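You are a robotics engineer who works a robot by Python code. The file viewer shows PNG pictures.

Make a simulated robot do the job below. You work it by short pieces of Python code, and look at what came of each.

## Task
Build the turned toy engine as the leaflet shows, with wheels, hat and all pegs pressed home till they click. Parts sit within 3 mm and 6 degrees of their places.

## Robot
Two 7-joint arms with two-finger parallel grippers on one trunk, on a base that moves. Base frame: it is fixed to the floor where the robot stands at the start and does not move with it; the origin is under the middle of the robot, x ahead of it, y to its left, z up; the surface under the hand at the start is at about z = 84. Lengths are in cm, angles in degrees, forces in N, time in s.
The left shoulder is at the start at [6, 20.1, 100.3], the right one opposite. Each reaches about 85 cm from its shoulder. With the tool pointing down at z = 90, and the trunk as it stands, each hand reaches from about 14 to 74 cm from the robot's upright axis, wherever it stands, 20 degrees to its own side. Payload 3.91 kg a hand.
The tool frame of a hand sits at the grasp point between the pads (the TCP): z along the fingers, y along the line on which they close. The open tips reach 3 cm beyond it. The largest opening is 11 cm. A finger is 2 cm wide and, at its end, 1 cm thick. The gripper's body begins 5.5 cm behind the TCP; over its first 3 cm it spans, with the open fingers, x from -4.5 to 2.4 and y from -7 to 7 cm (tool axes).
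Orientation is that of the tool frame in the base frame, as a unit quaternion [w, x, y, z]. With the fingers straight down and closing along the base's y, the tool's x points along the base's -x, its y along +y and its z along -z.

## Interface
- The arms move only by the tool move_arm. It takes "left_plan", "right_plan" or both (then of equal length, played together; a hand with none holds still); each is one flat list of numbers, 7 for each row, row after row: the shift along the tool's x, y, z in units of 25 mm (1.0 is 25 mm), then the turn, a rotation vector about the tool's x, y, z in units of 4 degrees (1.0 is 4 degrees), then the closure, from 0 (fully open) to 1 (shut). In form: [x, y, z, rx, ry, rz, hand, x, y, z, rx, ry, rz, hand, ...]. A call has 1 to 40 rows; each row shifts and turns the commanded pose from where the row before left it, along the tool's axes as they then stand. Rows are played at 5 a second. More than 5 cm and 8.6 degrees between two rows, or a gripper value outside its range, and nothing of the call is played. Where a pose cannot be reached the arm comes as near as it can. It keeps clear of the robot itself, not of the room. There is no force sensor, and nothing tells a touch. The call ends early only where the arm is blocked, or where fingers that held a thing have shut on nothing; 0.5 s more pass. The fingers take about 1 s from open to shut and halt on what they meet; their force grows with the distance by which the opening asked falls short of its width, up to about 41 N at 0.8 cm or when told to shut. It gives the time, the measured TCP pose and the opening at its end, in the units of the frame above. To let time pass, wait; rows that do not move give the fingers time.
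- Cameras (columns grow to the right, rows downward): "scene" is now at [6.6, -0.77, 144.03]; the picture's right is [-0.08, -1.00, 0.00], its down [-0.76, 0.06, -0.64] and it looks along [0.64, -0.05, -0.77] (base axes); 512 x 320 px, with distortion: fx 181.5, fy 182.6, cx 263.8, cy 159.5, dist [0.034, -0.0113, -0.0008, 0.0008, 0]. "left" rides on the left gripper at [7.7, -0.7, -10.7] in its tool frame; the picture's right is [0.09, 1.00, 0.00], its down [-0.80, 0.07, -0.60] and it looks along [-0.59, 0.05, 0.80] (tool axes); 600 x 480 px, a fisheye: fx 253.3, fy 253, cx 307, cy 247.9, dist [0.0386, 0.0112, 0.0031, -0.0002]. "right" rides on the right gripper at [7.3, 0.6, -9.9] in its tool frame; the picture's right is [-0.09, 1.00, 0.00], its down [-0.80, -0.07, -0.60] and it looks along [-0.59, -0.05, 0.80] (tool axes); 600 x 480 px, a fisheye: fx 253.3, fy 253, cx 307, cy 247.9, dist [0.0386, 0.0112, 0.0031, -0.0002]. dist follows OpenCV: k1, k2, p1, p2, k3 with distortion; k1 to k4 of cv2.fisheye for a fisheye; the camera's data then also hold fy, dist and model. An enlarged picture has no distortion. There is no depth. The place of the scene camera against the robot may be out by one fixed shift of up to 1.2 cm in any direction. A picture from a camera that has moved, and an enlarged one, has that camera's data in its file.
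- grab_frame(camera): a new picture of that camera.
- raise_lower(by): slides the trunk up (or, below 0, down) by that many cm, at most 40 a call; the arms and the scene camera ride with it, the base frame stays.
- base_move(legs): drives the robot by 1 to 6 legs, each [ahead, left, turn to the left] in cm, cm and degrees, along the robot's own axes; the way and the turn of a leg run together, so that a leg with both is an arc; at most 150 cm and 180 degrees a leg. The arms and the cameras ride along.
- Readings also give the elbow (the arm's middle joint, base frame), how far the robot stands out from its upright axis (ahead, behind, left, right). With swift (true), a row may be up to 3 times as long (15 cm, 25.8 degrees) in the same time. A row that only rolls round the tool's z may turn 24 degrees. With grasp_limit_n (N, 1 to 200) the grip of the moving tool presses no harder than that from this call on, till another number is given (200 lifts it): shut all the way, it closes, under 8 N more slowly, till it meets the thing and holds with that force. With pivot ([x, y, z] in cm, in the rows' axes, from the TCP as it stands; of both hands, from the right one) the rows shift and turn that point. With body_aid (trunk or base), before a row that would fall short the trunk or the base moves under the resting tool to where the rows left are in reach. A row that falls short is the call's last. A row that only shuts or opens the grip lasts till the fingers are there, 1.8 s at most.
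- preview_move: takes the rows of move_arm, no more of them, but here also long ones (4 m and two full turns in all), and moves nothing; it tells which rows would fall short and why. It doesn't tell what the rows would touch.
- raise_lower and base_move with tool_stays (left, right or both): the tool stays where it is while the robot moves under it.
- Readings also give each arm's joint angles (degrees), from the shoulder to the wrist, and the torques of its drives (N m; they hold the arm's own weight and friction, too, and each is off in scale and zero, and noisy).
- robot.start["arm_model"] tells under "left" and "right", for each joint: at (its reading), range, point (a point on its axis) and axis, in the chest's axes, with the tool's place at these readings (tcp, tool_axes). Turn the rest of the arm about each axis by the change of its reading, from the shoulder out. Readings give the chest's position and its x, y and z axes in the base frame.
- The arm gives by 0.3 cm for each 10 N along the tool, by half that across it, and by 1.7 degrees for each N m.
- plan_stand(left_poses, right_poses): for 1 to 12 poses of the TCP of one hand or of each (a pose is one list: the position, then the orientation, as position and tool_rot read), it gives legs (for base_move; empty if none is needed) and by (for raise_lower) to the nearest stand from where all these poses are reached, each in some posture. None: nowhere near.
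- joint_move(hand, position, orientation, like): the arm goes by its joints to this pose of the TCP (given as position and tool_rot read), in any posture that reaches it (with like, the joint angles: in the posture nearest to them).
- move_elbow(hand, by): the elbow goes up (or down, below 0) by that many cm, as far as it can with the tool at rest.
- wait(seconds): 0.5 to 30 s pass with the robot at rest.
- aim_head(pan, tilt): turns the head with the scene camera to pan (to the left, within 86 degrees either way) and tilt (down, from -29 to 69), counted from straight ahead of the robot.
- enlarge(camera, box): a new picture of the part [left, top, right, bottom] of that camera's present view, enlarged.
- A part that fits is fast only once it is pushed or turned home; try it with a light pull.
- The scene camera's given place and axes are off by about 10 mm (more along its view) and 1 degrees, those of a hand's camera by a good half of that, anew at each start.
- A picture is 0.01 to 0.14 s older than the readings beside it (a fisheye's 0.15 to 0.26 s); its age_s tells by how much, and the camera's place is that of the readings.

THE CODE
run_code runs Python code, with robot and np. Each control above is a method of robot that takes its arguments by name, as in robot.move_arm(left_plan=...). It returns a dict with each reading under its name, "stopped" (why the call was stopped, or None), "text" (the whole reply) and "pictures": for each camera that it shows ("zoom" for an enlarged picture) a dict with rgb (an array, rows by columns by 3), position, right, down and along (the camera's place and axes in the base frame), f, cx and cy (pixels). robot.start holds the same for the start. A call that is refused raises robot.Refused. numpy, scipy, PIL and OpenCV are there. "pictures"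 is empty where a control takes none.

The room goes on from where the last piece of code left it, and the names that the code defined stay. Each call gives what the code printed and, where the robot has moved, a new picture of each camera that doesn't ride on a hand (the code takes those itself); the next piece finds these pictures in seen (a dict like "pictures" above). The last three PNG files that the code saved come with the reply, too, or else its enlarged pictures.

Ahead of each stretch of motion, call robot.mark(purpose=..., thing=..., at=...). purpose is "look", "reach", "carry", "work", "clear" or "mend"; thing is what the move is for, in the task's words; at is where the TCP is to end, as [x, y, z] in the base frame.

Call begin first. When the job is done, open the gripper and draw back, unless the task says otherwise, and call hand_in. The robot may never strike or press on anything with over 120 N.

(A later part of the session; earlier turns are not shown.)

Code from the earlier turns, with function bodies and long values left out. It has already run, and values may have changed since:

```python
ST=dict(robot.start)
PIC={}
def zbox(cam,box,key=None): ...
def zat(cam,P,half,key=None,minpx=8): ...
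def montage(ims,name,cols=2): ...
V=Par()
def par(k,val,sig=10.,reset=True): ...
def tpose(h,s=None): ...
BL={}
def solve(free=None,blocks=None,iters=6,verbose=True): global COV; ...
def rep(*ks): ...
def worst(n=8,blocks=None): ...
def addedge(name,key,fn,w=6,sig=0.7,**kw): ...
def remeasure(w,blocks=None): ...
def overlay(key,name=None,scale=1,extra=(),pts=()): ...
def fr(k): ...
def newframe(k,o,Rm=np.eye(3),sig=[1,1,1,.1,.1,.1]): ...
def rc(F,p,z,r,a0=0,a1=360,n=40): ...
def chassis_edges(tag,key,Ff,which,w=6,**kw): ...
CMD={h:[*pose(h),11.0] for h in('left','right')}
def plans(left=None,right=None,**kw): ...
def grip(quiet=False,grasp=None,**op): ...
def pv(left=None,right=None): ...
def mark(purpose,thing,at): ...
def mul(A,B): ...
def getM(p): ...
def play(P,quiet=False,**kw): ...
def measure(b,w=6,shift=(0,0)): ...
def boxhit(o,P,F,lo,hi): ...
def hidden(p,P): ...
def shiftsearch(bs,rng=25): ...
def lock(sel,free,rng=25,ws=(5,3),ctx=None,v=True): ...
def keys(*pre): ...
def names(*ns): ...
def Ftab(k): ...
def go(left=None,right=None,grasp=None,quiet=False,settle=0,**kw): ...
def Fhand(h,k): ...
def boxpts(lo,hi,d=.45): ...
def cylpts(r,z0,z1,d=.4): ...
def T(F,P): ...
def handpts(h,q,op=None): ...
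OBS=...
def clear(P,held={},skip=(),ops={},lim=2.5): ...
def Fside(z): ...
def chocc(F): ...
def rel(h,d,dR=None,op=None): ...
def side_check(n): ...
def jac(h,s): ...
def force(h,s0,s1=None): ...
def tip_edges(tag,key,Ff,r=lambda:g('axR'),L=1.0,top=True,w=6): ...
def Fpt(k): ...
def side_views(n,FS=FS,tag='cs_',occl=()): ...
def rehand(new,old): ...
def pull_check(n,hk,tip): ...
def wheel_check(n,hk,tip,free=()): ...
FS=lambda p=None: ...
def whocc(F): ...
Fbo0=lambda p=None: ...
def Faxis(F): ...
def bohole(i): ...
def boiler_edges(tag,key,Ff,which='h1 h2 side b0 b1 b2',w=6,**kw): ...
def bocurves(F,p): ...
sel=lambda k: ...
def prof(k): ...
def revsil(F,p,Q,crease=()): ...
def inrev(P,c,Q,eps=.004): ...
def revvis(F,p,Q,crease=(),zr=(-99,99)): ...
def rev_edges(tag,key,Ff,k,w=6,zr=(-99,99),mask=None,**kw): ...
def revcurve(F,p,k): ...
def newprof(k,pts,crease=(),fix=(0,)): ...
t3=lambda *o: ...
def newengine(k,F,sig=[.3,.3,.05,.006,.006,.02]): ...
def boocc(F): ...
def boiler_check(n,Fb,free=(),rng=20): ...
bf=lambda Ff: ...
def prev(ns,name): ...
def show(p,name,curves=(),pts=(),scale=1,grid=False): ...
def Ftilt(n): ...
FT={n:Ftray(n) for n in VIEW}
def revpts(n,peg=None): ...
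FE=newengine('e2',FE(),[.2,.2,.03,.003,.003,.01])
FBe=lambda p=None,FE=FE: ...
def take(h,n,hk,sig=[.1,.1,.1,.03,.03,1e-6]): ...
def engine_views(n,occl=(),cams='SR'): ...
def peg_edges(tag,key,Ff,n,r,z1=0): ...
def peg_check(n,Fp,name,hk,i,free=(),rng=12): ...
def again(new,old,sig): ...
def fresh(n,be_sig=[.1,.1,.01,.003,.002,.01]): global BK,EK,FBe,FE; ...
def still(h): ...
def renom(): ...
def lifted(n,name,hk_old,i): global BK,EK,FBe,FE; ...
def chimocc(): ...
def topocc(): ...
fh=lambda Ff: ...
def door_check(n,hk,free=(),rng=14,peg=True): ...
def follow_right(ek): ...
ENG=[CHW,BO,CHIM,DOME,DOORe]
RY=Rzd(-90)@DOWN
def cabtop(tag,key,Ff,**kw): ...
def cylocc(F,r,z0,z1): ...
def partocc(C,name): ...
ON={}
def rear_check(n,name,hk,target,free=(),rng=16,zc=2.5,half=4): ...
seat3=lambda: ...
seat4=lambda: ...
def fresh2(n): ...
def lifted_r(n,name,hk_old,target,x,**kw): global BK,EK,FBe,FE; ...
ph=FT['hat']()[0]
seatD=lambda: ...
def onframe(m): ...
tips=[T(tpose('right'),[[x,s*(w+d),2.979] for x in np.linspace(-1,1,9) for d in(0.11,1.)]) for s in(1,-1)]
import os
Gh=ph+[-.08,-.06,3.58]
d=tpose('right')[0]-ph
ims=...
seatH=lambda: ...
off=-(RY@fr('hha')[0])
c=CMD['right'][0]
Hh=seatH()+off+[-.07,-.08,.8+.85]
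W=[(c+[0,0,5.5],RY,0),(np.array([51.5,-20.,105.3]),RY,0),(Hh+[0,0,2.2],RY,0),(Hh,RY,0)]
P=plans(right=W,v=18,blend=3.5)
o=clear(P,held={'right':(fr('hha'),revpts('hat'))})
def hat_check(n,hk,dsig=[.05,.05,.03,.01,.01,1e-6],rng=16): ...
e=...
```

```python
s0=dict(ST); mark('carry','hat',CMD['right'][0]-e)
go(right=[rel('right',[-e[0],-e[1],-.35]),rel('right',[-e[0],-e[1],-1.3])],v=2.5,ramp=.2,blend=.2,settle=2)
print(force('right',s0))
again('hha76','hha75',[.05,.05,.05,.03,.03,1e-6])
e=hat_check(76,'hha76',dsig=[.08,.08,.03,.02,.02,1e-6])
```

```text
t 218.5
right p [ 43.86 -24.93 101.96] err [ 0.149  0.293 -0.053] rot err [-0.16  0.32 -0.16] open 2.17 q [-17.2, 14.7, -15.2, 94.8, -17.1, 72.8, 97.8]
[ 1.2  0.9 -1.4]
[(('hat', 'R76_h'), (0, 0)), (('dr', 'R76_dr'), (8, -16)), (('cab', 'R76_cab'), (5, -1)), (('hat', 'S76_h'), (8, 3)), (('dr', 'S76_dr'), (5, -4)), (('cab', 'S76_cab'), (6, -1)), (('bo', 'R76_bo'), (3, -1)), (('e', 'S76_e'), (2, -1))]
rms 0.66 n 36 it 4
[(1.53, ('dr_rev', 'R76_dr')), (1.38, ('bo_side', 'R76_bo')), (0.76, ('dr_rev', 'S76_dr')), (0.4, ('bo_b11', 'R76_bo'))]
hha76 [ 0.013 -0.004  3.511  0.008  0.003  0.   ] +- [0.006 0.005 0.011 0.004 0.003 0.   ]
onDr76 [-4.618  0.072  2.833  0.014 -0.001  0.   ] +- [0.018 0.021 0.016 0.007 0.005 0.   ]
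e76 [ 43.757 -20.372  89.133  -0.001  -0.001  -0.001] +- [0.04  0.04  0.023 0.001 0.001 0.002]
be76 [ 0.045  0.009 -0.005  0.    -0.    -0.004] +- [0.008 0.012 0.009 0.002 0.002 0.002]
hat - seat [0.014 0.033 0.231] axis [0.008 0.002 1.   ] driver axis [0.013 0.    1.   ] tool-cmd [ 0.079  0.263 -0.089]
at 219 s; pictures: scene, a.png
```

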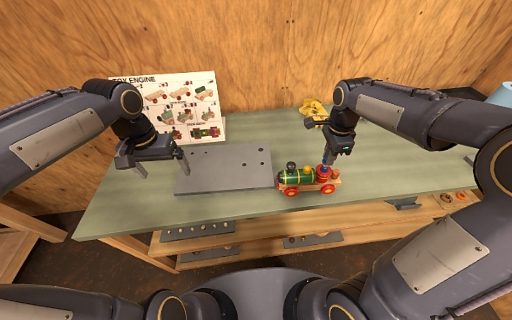

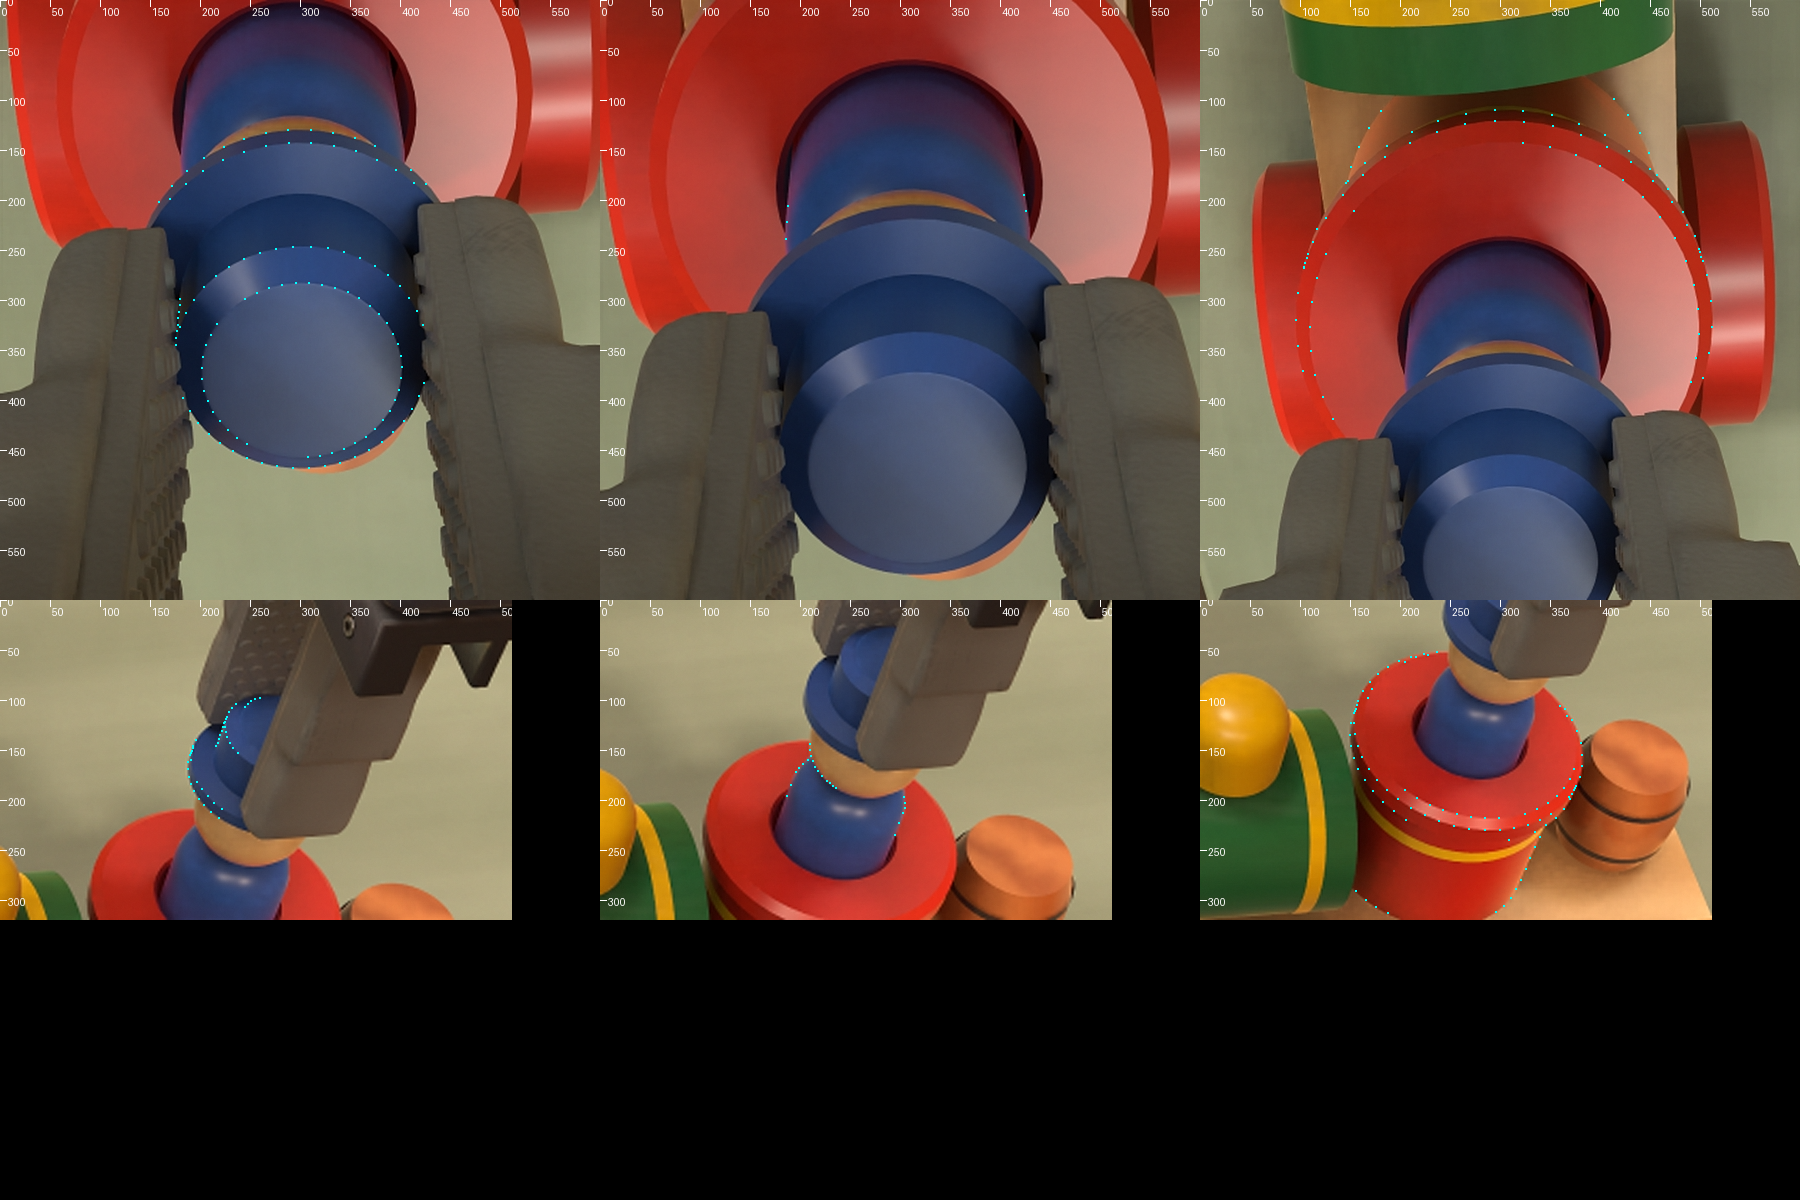

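```python
s0=dict(ST); mark('work','hat',CMD['right'][0]-[0,0,e[2]])
go(right=[rel('right',[-.06,-.02,-(e[2]+1.05)])],v=2,ramp=.2,settle=2)
print(force('right',s0))
again('hha77','hha76',[.05,.05,.15,.03,.03,1e-6])
e=hat_check(77,'hha77',dsig=[.08,.08,.1,.02,.02,1e-6])
```

```text
t 220.0
right p [ 43.66 -25.   101.44] err [0.009 0.243 0.708] rot err [-0.08 -0.24 -0.16] open 2.18 q [-16.9, 14.9, -15.4, 95.4, -17.1, 71.5, 97.7]
[ 0.2 -0.1 19.4]
[(('hat', 'R77_h'), (1, 5)), (('dr', 'R77_dr'), (-6, -12)), (('cab', 'R77_cab'), (-7, -2)), (('hat', 'S77_h'), (8, -8)), (('dr', 'S77_dr'), (6, -4)), (('cab', 'S77_cab'), (6, -2)), (('bo', 'R77_bo'), (-4, -1)), (('e', 'S77_e'), (2, -1))]
rms 0.65 n 36 it 5
[(1.29, ('bo_side', 'R77_bo')), (1.14, ('dr_rev', 'R77_dr')), (0.59, ('bo_b11', 'R77_bo')), (0.57, ('e_vBL', 'S77_e'))]
hha77 [ 0.014 -0.014  3.416  0.017  0.005  0.   ] +- [0.006 0.006 0.011 0.004 0.003 0.   ]
onDr77 [-4.594  0.016  2.754  0.003 -0.014  0.   ] +- [0.026 0.029 0.024 0.01  0.007 0.   ]
e77 [ 43.727 -20.339  89.119   0.001   0.001  -0.001] +- [0.04  0.039 0.024 0.001 0.001 0.002]
be77 [ 0.046  0.018 -0.012  0.    -0.    -0.003] +- [0.007 0.012 0.009 0.002 0.002 0.002]
hat - seat [-0.003  0.047  0.02 ] axis [ 0.009 -0.001  1.   ] driver axis [ 0.004 -0.015  1.   ] tool-cmd [0.083 0.253 0.783]
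at 220 s; pictures: scene, a.png
```

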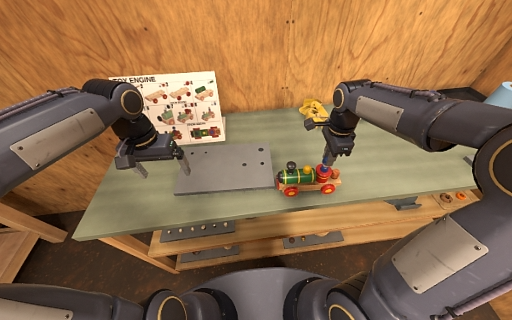

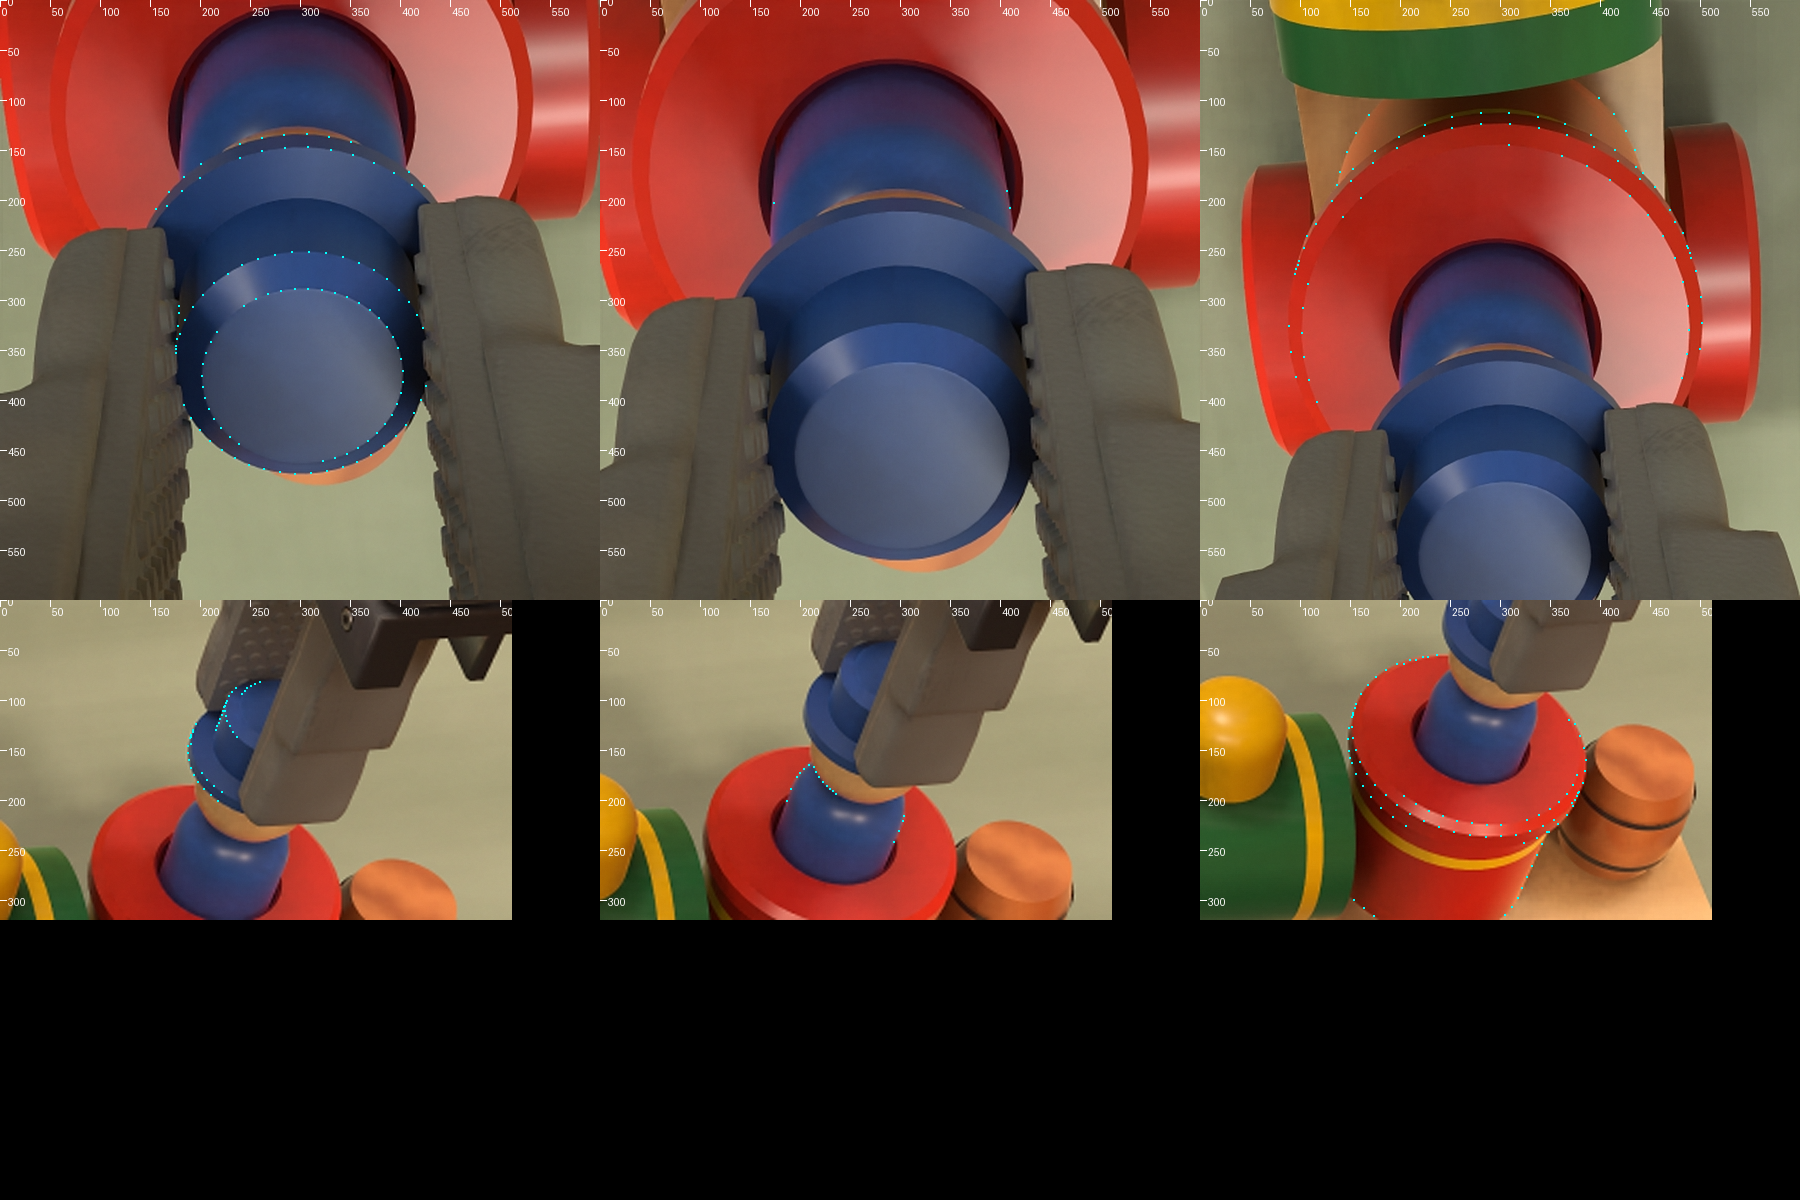

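```python
mark('work','hat',CMD['right'][0]+[0,0,1.35])
go(right=[rel('right',[0,0,1.35])],v=2,ramp=.2,settle=2)
print(force('right',s0))
again('hha78','hha77',[.05,.05,.05,.03,.03,1e-6])
e=hat_check(78,'hha78',dsig=[.08,.08,.5,.02,.02,1e-6],rng=24)
montage([show(PIC[k],None,grid=True) for k in('R77_h','R78_h','R76_h','S77_dr','S78_dr','S76_dr')],'b.png',3)
```

```text
t 221.5
right p [ 43.72 -25.14 102.07] err [ 0.069  0.103 -0.012] rot err [-0.08 -0.08 -0.  ] open 2.18 q [-17.3, 14.2, -15.2, 95.1, -17.2, 72.7, 97.9]
[ 1.5 -0.6  1.3]
[(('hat', 'R78_h'), (0, 1)), (('dr', 'R78_dr'), (5, 24)), (('cab', 'R78_cab'), (6, 13)), (('hat', 'S78_h'), (3, 2)), (('dr', 'S78_dr'), (11, -8)), (('cab', 'S78_cab'), (8, -1)), (('bo', 'R78_bo'), (6, 8)), (('e', 'S78_e'), (3, -1))]
rms 0.6 n 36 it 3
[(1.37, ('dr_rev', 'R78_dr')), (1.33, ('bo_side', 'R78_bo')), (0.56, ('dr_rev', 'S78_dr')), (0.55, ('bo_b11', 'R78_bo'))]
hha78 [ 0.012 -0.012  3.408  0.016  0.005  0.   ] +- [0.006 0.005 0.011 0.004 0.003 0.   ]
onDr78 [-4.605  0.097  3.299  0.004 -0.01   0.   ] +- [0.024 0.023 0.022 0.007 0.006 0.   ]
e78 [ 43.762 -20.457  89.133  -0.001  -0.002  -0.003] +- [0.04  0.04  0.023 0.001 0.001 0.002]
be78 [ 0.048  0.015 -0.007  0.    -0.    -0.003] +- [0.007 0.012 0.009 0.002 0.002 0.002]
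hat - seat [ 0.011  0.026 -0.004] axis [ 0.011 -0.001  1.   ] driver axis [ 0.001 -0.009  1.   ] tool-cmd [ 0.022  0.142 -0.033]
at 222 s; pictures: scene, a.png, b.png
```

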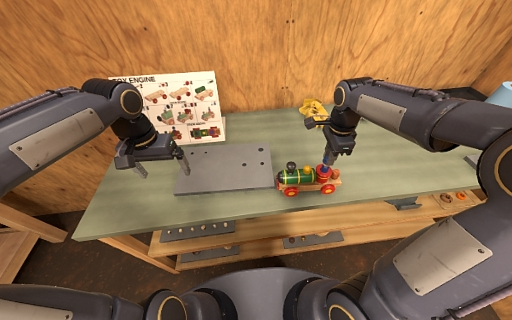

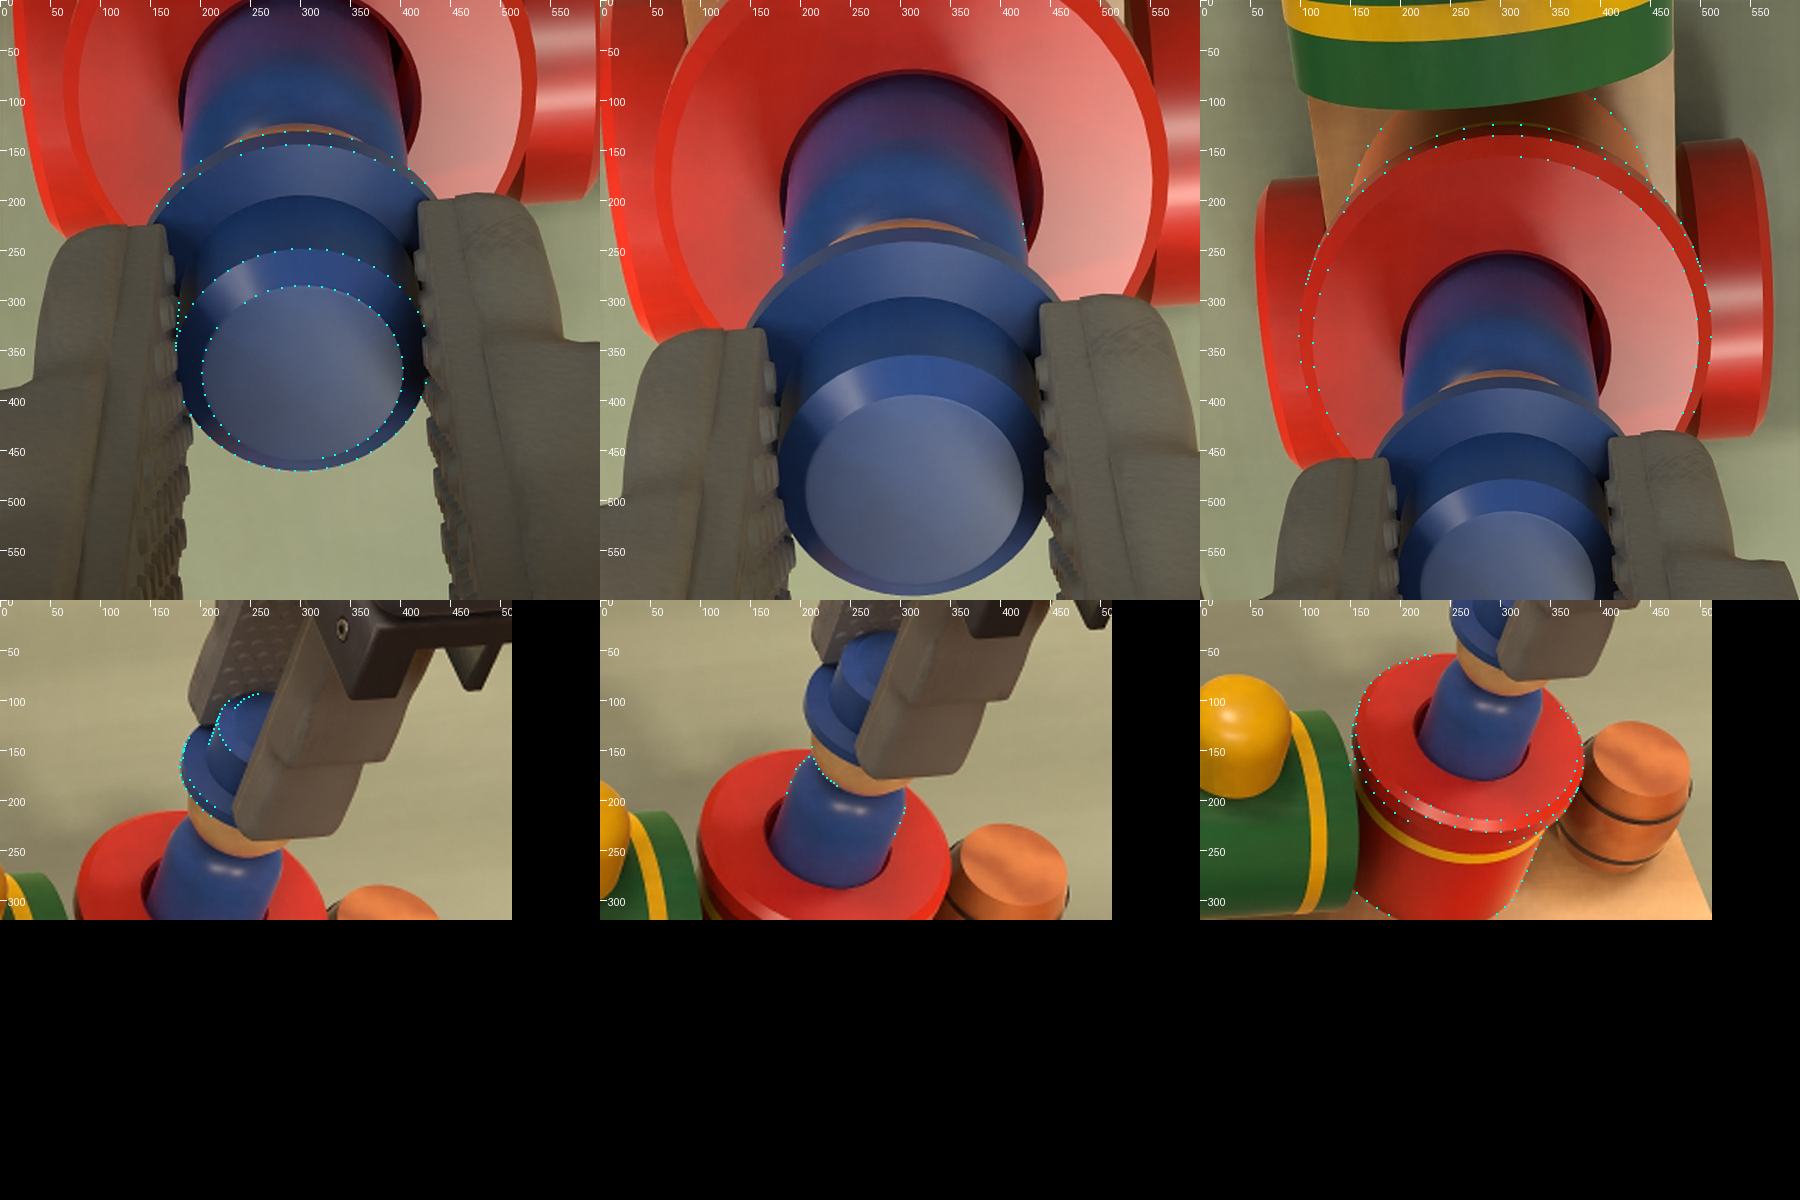

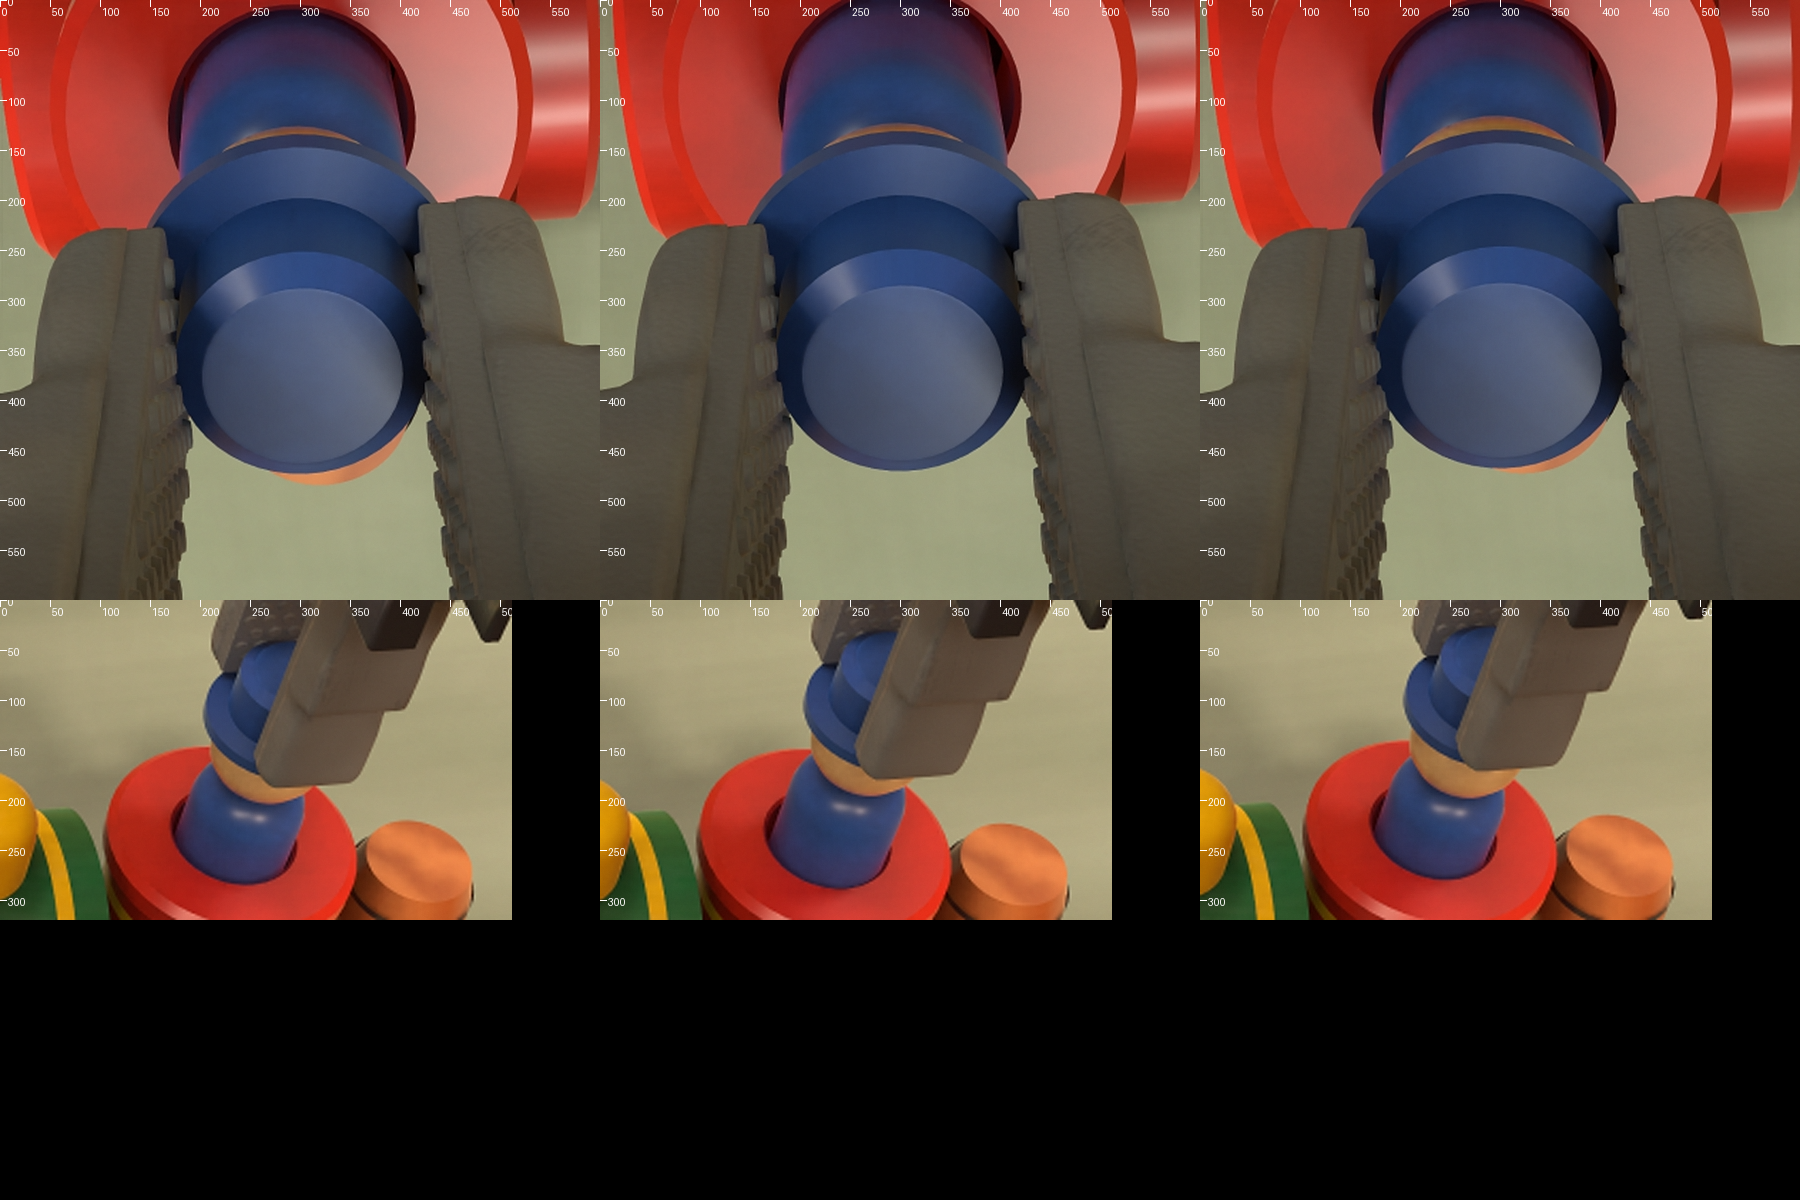

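```python
par('cabF',[2.8,1.34],[.3,.05])
for n in(60,61,62):
    k=f'R{n}_cab'; Fn=(lambda n:lambda p=None:mul(fr(f'e{n}'),fr('onCab')))(n)
    addedge('floor_f',k,(lambda Fn:lambda p:rc(Fn(),p,V['cabF'][0],V['cabF'][1],95,265,40))(Fn),w=6,thr=1.0,occ=False)
    k=f'S{n}_cab'
    addedge('floor_f',k,(lambda Fn:lambda p:rc(Fn(),p,V['cabF'][0],V['cabF'][1],155,205,14))(Fn),w=5,thr=1.0,occ=False)
sel=lambda k:k[0]=='floor_f'
for w in(4,3): solve(lambda n:n=='cabF',sel,verbose=False); remeasure(w,sel)
solve(lambda n:n=='cabF',sel); rep('cabF','onCab'); worst(6,sel)
print([ (k[1],int(b['m'].sum())) for k,b in BL.items() if sel(k)])
print('driver base over cab base',[round(V[k][2]-V['onCab'][2],3) for k in('onDr','onDr75','onDr76','onDr77')])
```

```text
rms 0.51 n 2 it 0
cabF [2.767 1.339] +- [0.009 0.004]
onCab [-4.605  0.     0.03   0.     0.     0.   ] +- None
[(0.46, ('floor_f', 'R61_cab')), (0.38, ('floor_f', 'R62_cab')), (0.34, ('floor_f', 'S62_cab')), (0.23, ('floor_f', 'R60_cab')), (0.17, ('floor_f', 'S61_cab')), (0.14, ('floor_f', 'S60_cab'))]
[('R60_cab', 40), ('S60_cab', 13), ('R61_cab', 38), ('S61_cab', 14), ('R62_cab', 39), ('S62_cab', 13)]
driver base over cab base [np.float64(2.789), np.float64(2.781), np.float64(2.803), np.float64(2.724)]
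at 222 s; pictures: none, as the robot has not moved
```

```python
mark('carry','driver',CMD['right'][0]+[.06,0,-.6])
go(right=[rel('right',[.06,0,-.6])],v=2,ramp=.2)
c=CMD['right'][0]; E=np.array([41.,-33.,112.])
mark('clear','hat',E)
grip(right=5.6)
ON['driver']='onDr'; ENG.append(revpts('hat')+[V['hX'][2],0,2.8+6.21]); OBS['engine']=T(FE(),np.vstack(ENG))
W=[(c+[0,0,5.],RY,6.5),(E,RY,9.)]
P=plans(right=W,v=15,blend=3); o=clear(P); pv(right=W)
play({'right':P['right']+[P['right'][-1]]})
F=FE()
a=zat('scene',T(F,[0,0,3]),10,'S79_e'); b=zat('right',T(F,[0,0,3]),13,'R79_e')
montage([show(a,None,scale=2),show(b,None)],'a.png',1)
```

```text
t 222.4
right p [ 43.74 -25.15 101.52] err [0.029 0.093 0.038] rot err [-0.08  0.24 -0.16] open 2.18 q [-17.0, 14.8, -15.3, 95.3, -17.1, 72.1, 97.7]
t 223.2
right p [ 43.74 -25.09 101.52] err [0.029 0.153 0.038] rot err [-0.08  0.41 -0.16] open 5.62 q [-16.9, 14.9, -15.3, 95.3, -17.1, 72.0, 97.7]
rows 8 near: {('right', 'engine'): (1.32, 0)}
every row is in reach
t 225.2
right p [ 41.   -32.8  111.89] err [ 0.    0.2  -0.11] rot err [-0.08  0.08 -0.  ] open 8.88 q [-14.0, 6.5, -17.5, 81.8, -18.1, 90.7, 86.2]
at 225 s; pictures: scene, a.png
```

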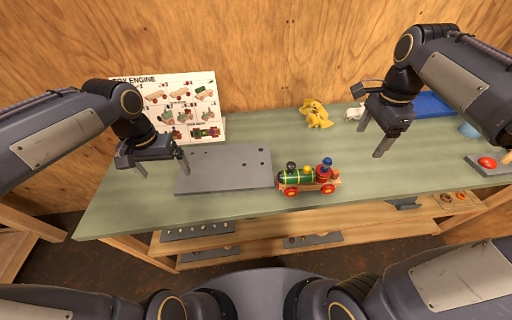

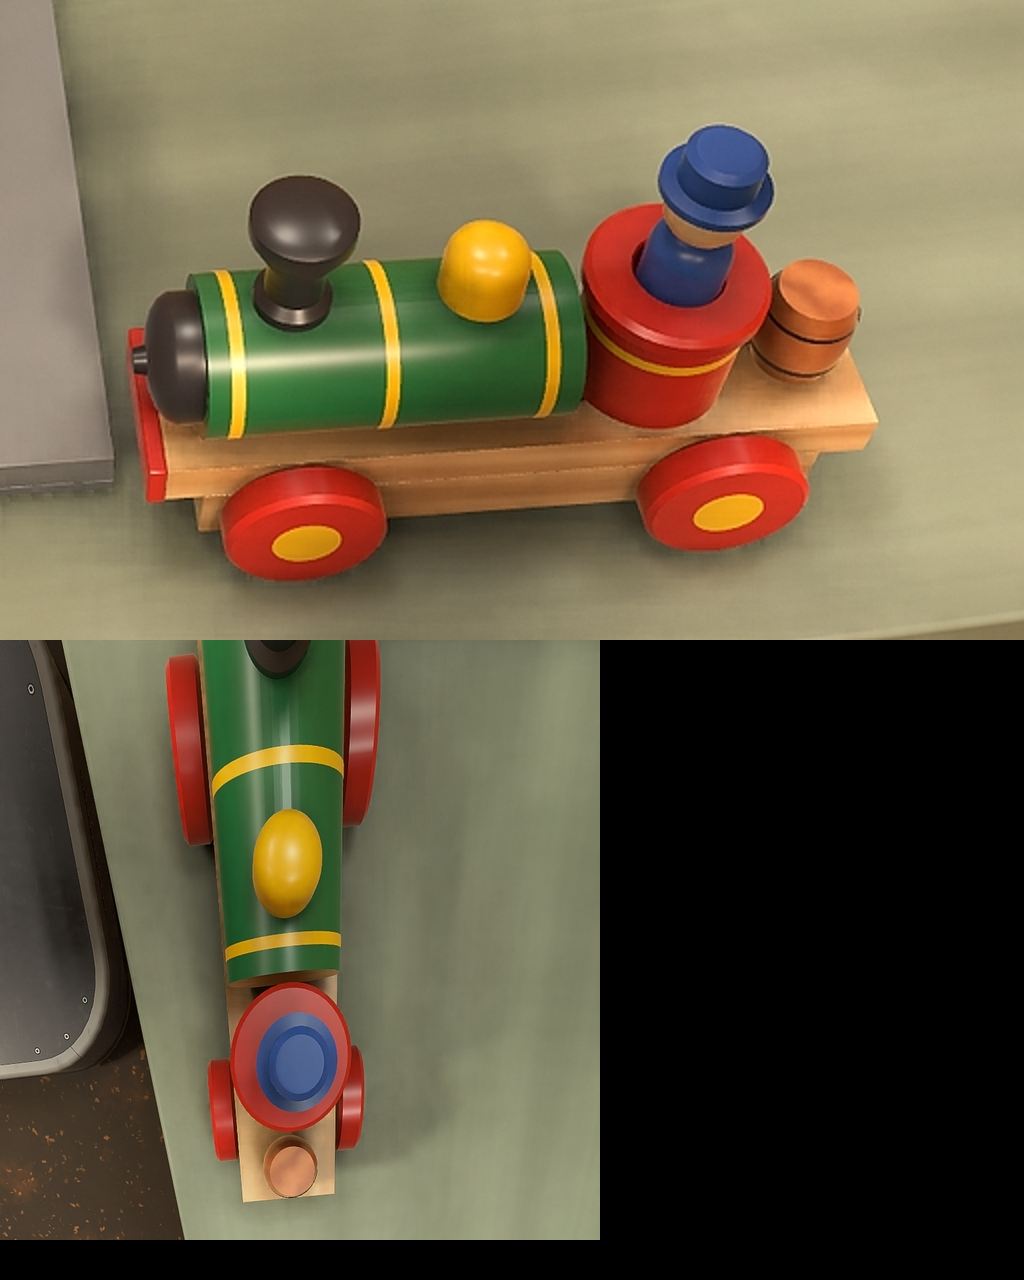

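```python
ks=fresh2(80); F=FE(); FEn=FE
nom={'hat':[V['hX'][2],0,2.8+6.21],'barrel':[V['hX'][3],0,0],'cab':[V['hX'][2],0,0]}
Fs={}
for m,o in nom.items(): newframe('fin'+m,o,np.eye(3),[.3,.3,.3,.05,.05,1e-6]); Fs[m]=(lambda m:lambda p=None:mul(FEn(),fr('fin'+m)))(m)
occ={m:partocc(Fs[m](),m) for m in nom}; occ['driver']=partocc(mul(F,fr('onDr')),'driver'); bo=boocc(FBe())+[(FBe(),[-1.55,-2.3,0],[10,2.3,4.4])]
for m in nom:
    for c_,cam in(('R','right'),('S','scene')):
        k=f'{c_}80_{m}'; zat(cam,T(Fs[m](),[0,0,{'hat':.8,'barrel':1.7,'cab':3}[m]]),4 if m=='cab' else 2.8,k)
        PIC[k]['occl']=[] if m=='hat' else bo+sum([v for q,v in occ.items() if q!=m],[]); rev_edges(m+'_',k,Fs[m],m)
allo=sum(occ.values(),[])
zat('right',T(F,[1.5,0,4]),5.5,'R80_bo'); PIC['R80_bo']['occl']=topocc(); boiler_edges('bo_','R80_bo',FBe,'side b1 b2 B')
zat('right',T(F,[-7,0,0]),6.5,'R80_d'); PIC['R80_d']['occl']=bo+allo; chassis_edges('e_','R80_d',FE,'tL tR tB')
zat('scene',T(F,[-.5,0,3.5]),9.5,'S80_e'); PIC['S80_e']['occl']=topocc()+allo; chassis_edges('e_','S80_e',FE,'tB vBL dBL'); boiler_edges('e_bo','S80_e',FBe,'b0 b1 b2 F')
renom(); lock(keys('R80','S80'),names(*['fin'+m for m in nom],*ks),rng=16); rep(*ks)
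for m in nom: print(m,'off mm',((V['fin'+m][:3]-nom[m])*10).round(1),'tilt deg',np.degrees(np.linalg.norm(V['fin'+m][3:5])).round(1))
montage([overlay(f'{c_}80_{m}') for c_ in'RS' for m in nom],'a.png',3)
show(zbox('scene',[100,65,240,152]),'b.png',scale=2)
```

```text
[(('hat', 'R80_hat'), (-13, 15)), (('hat', 'S80_hat'), (6, 2)), (('barrel', 'R80_barrel'), (-5, 9)), (('barrel', 'S80_barrel'), (2, -1)), (('cab', 'R80_cab'), (-5, 7)), (('cab', 'S80_cab'), (2, -1)), (('bo', 'R80_bo'), (-4, 8)), (('e', 'R80_d'), (-5, 3)), (('e', 'S80_e'), (0, 0))]
rms 0.87 n 42 it 5
[(1.08, ('barrel_rev', 'R80_barrel')), (0.87, ('bo_side', 'R80_bo')), (0.81, ('cab_rev', 'R80_cab')), (0.51, ('bo_b11', 'R80_bo'))]
e80 [ 43.663 -20.531  89.164  -0.004  -0.001  -0.005] +- [0.046 0.044 0.024 0.002 0.003 0.001]
be80 [ 0.016  0.003 -0.002  0.    -0.001 -0.002] +- [0.014 0.011 0.01  0.002 0.002 0.001]
hat off mm [-0.8  0.6  0.1] tilt deg 0.3
barrel off mm [-0.1 -0.2  0.2] tilt deg 0.8
cab off mm [-0.2 -0.2  0.2] tilt deg 0.2
at 225 s; pictures: a.png, b.png
```

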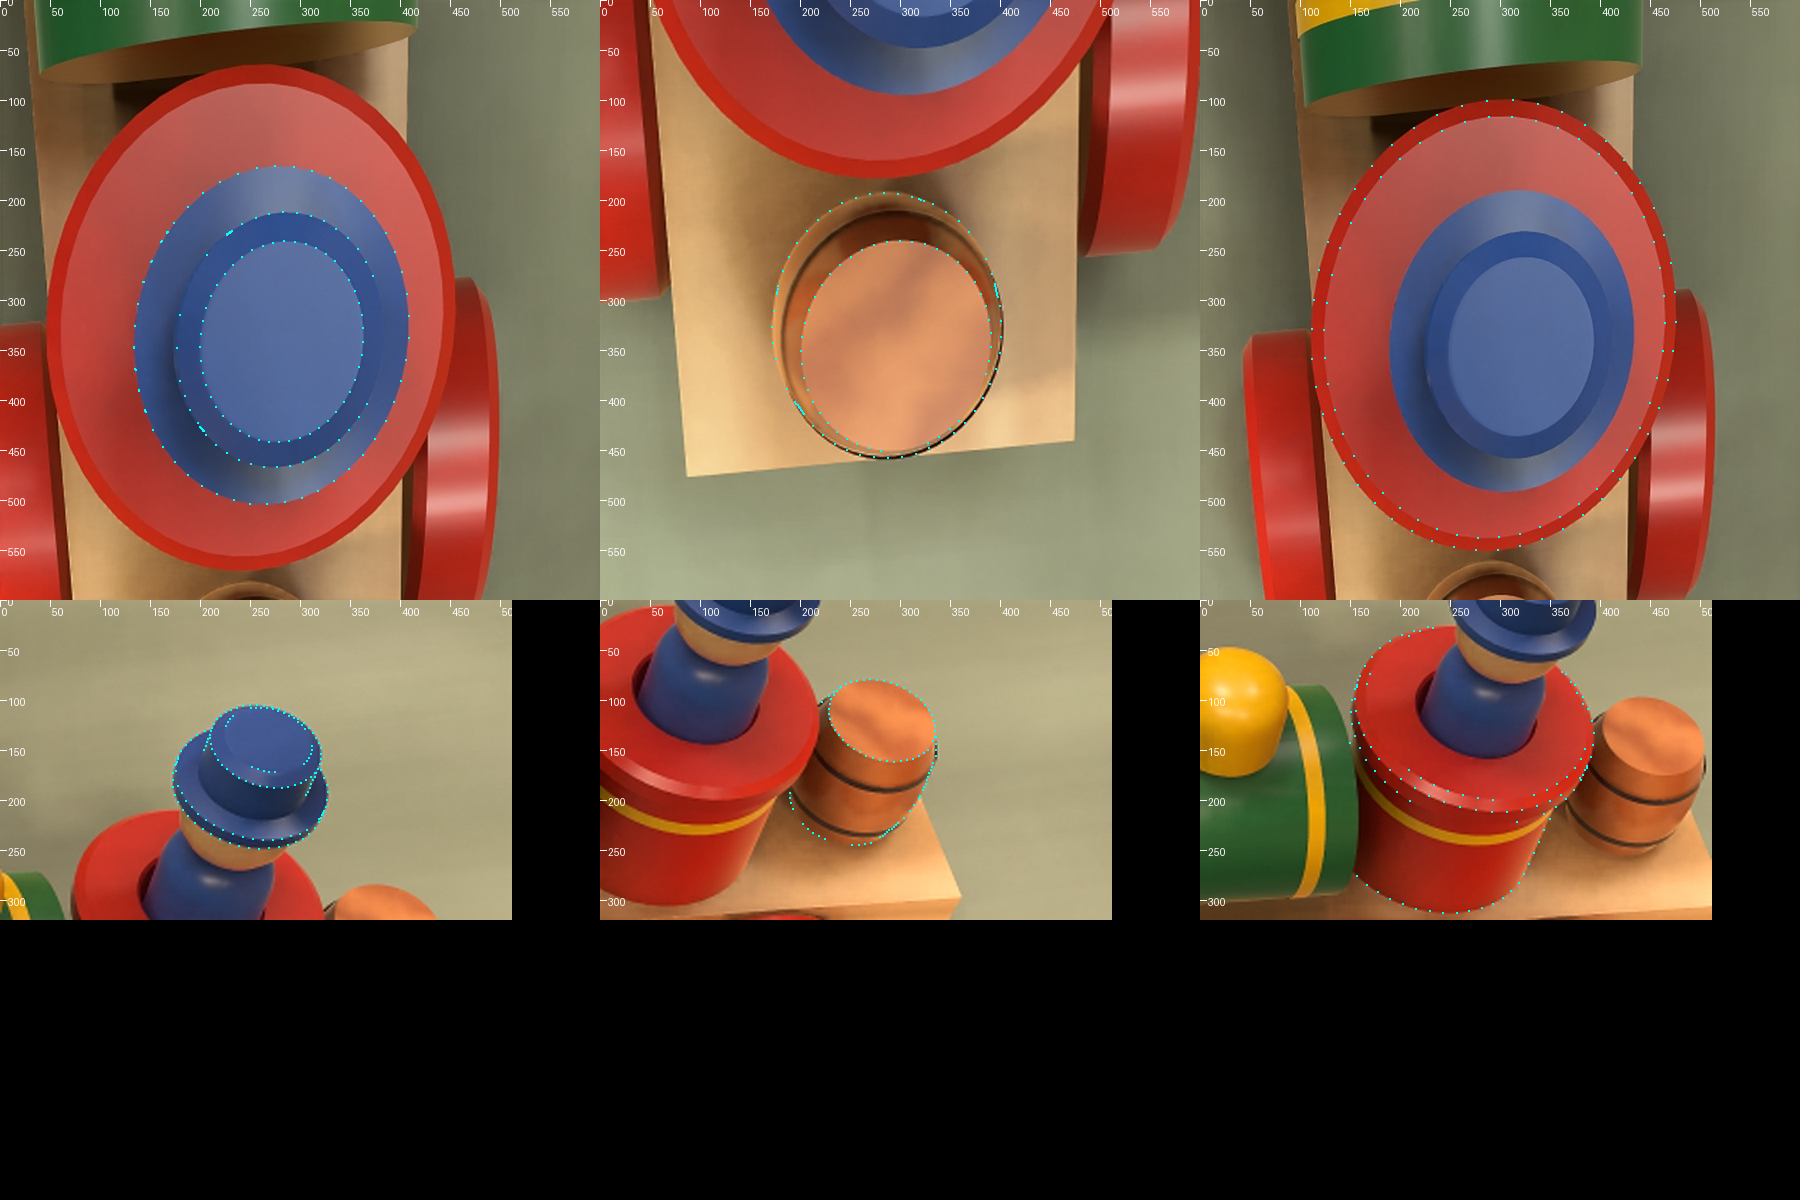

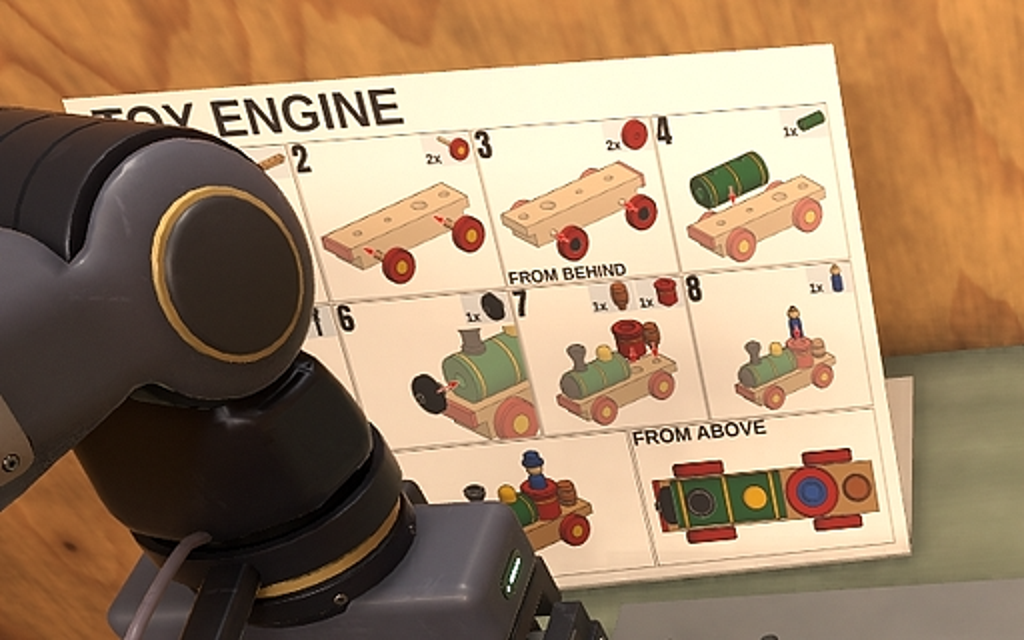

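Request:
hand_in()

```text
Handed in.
```

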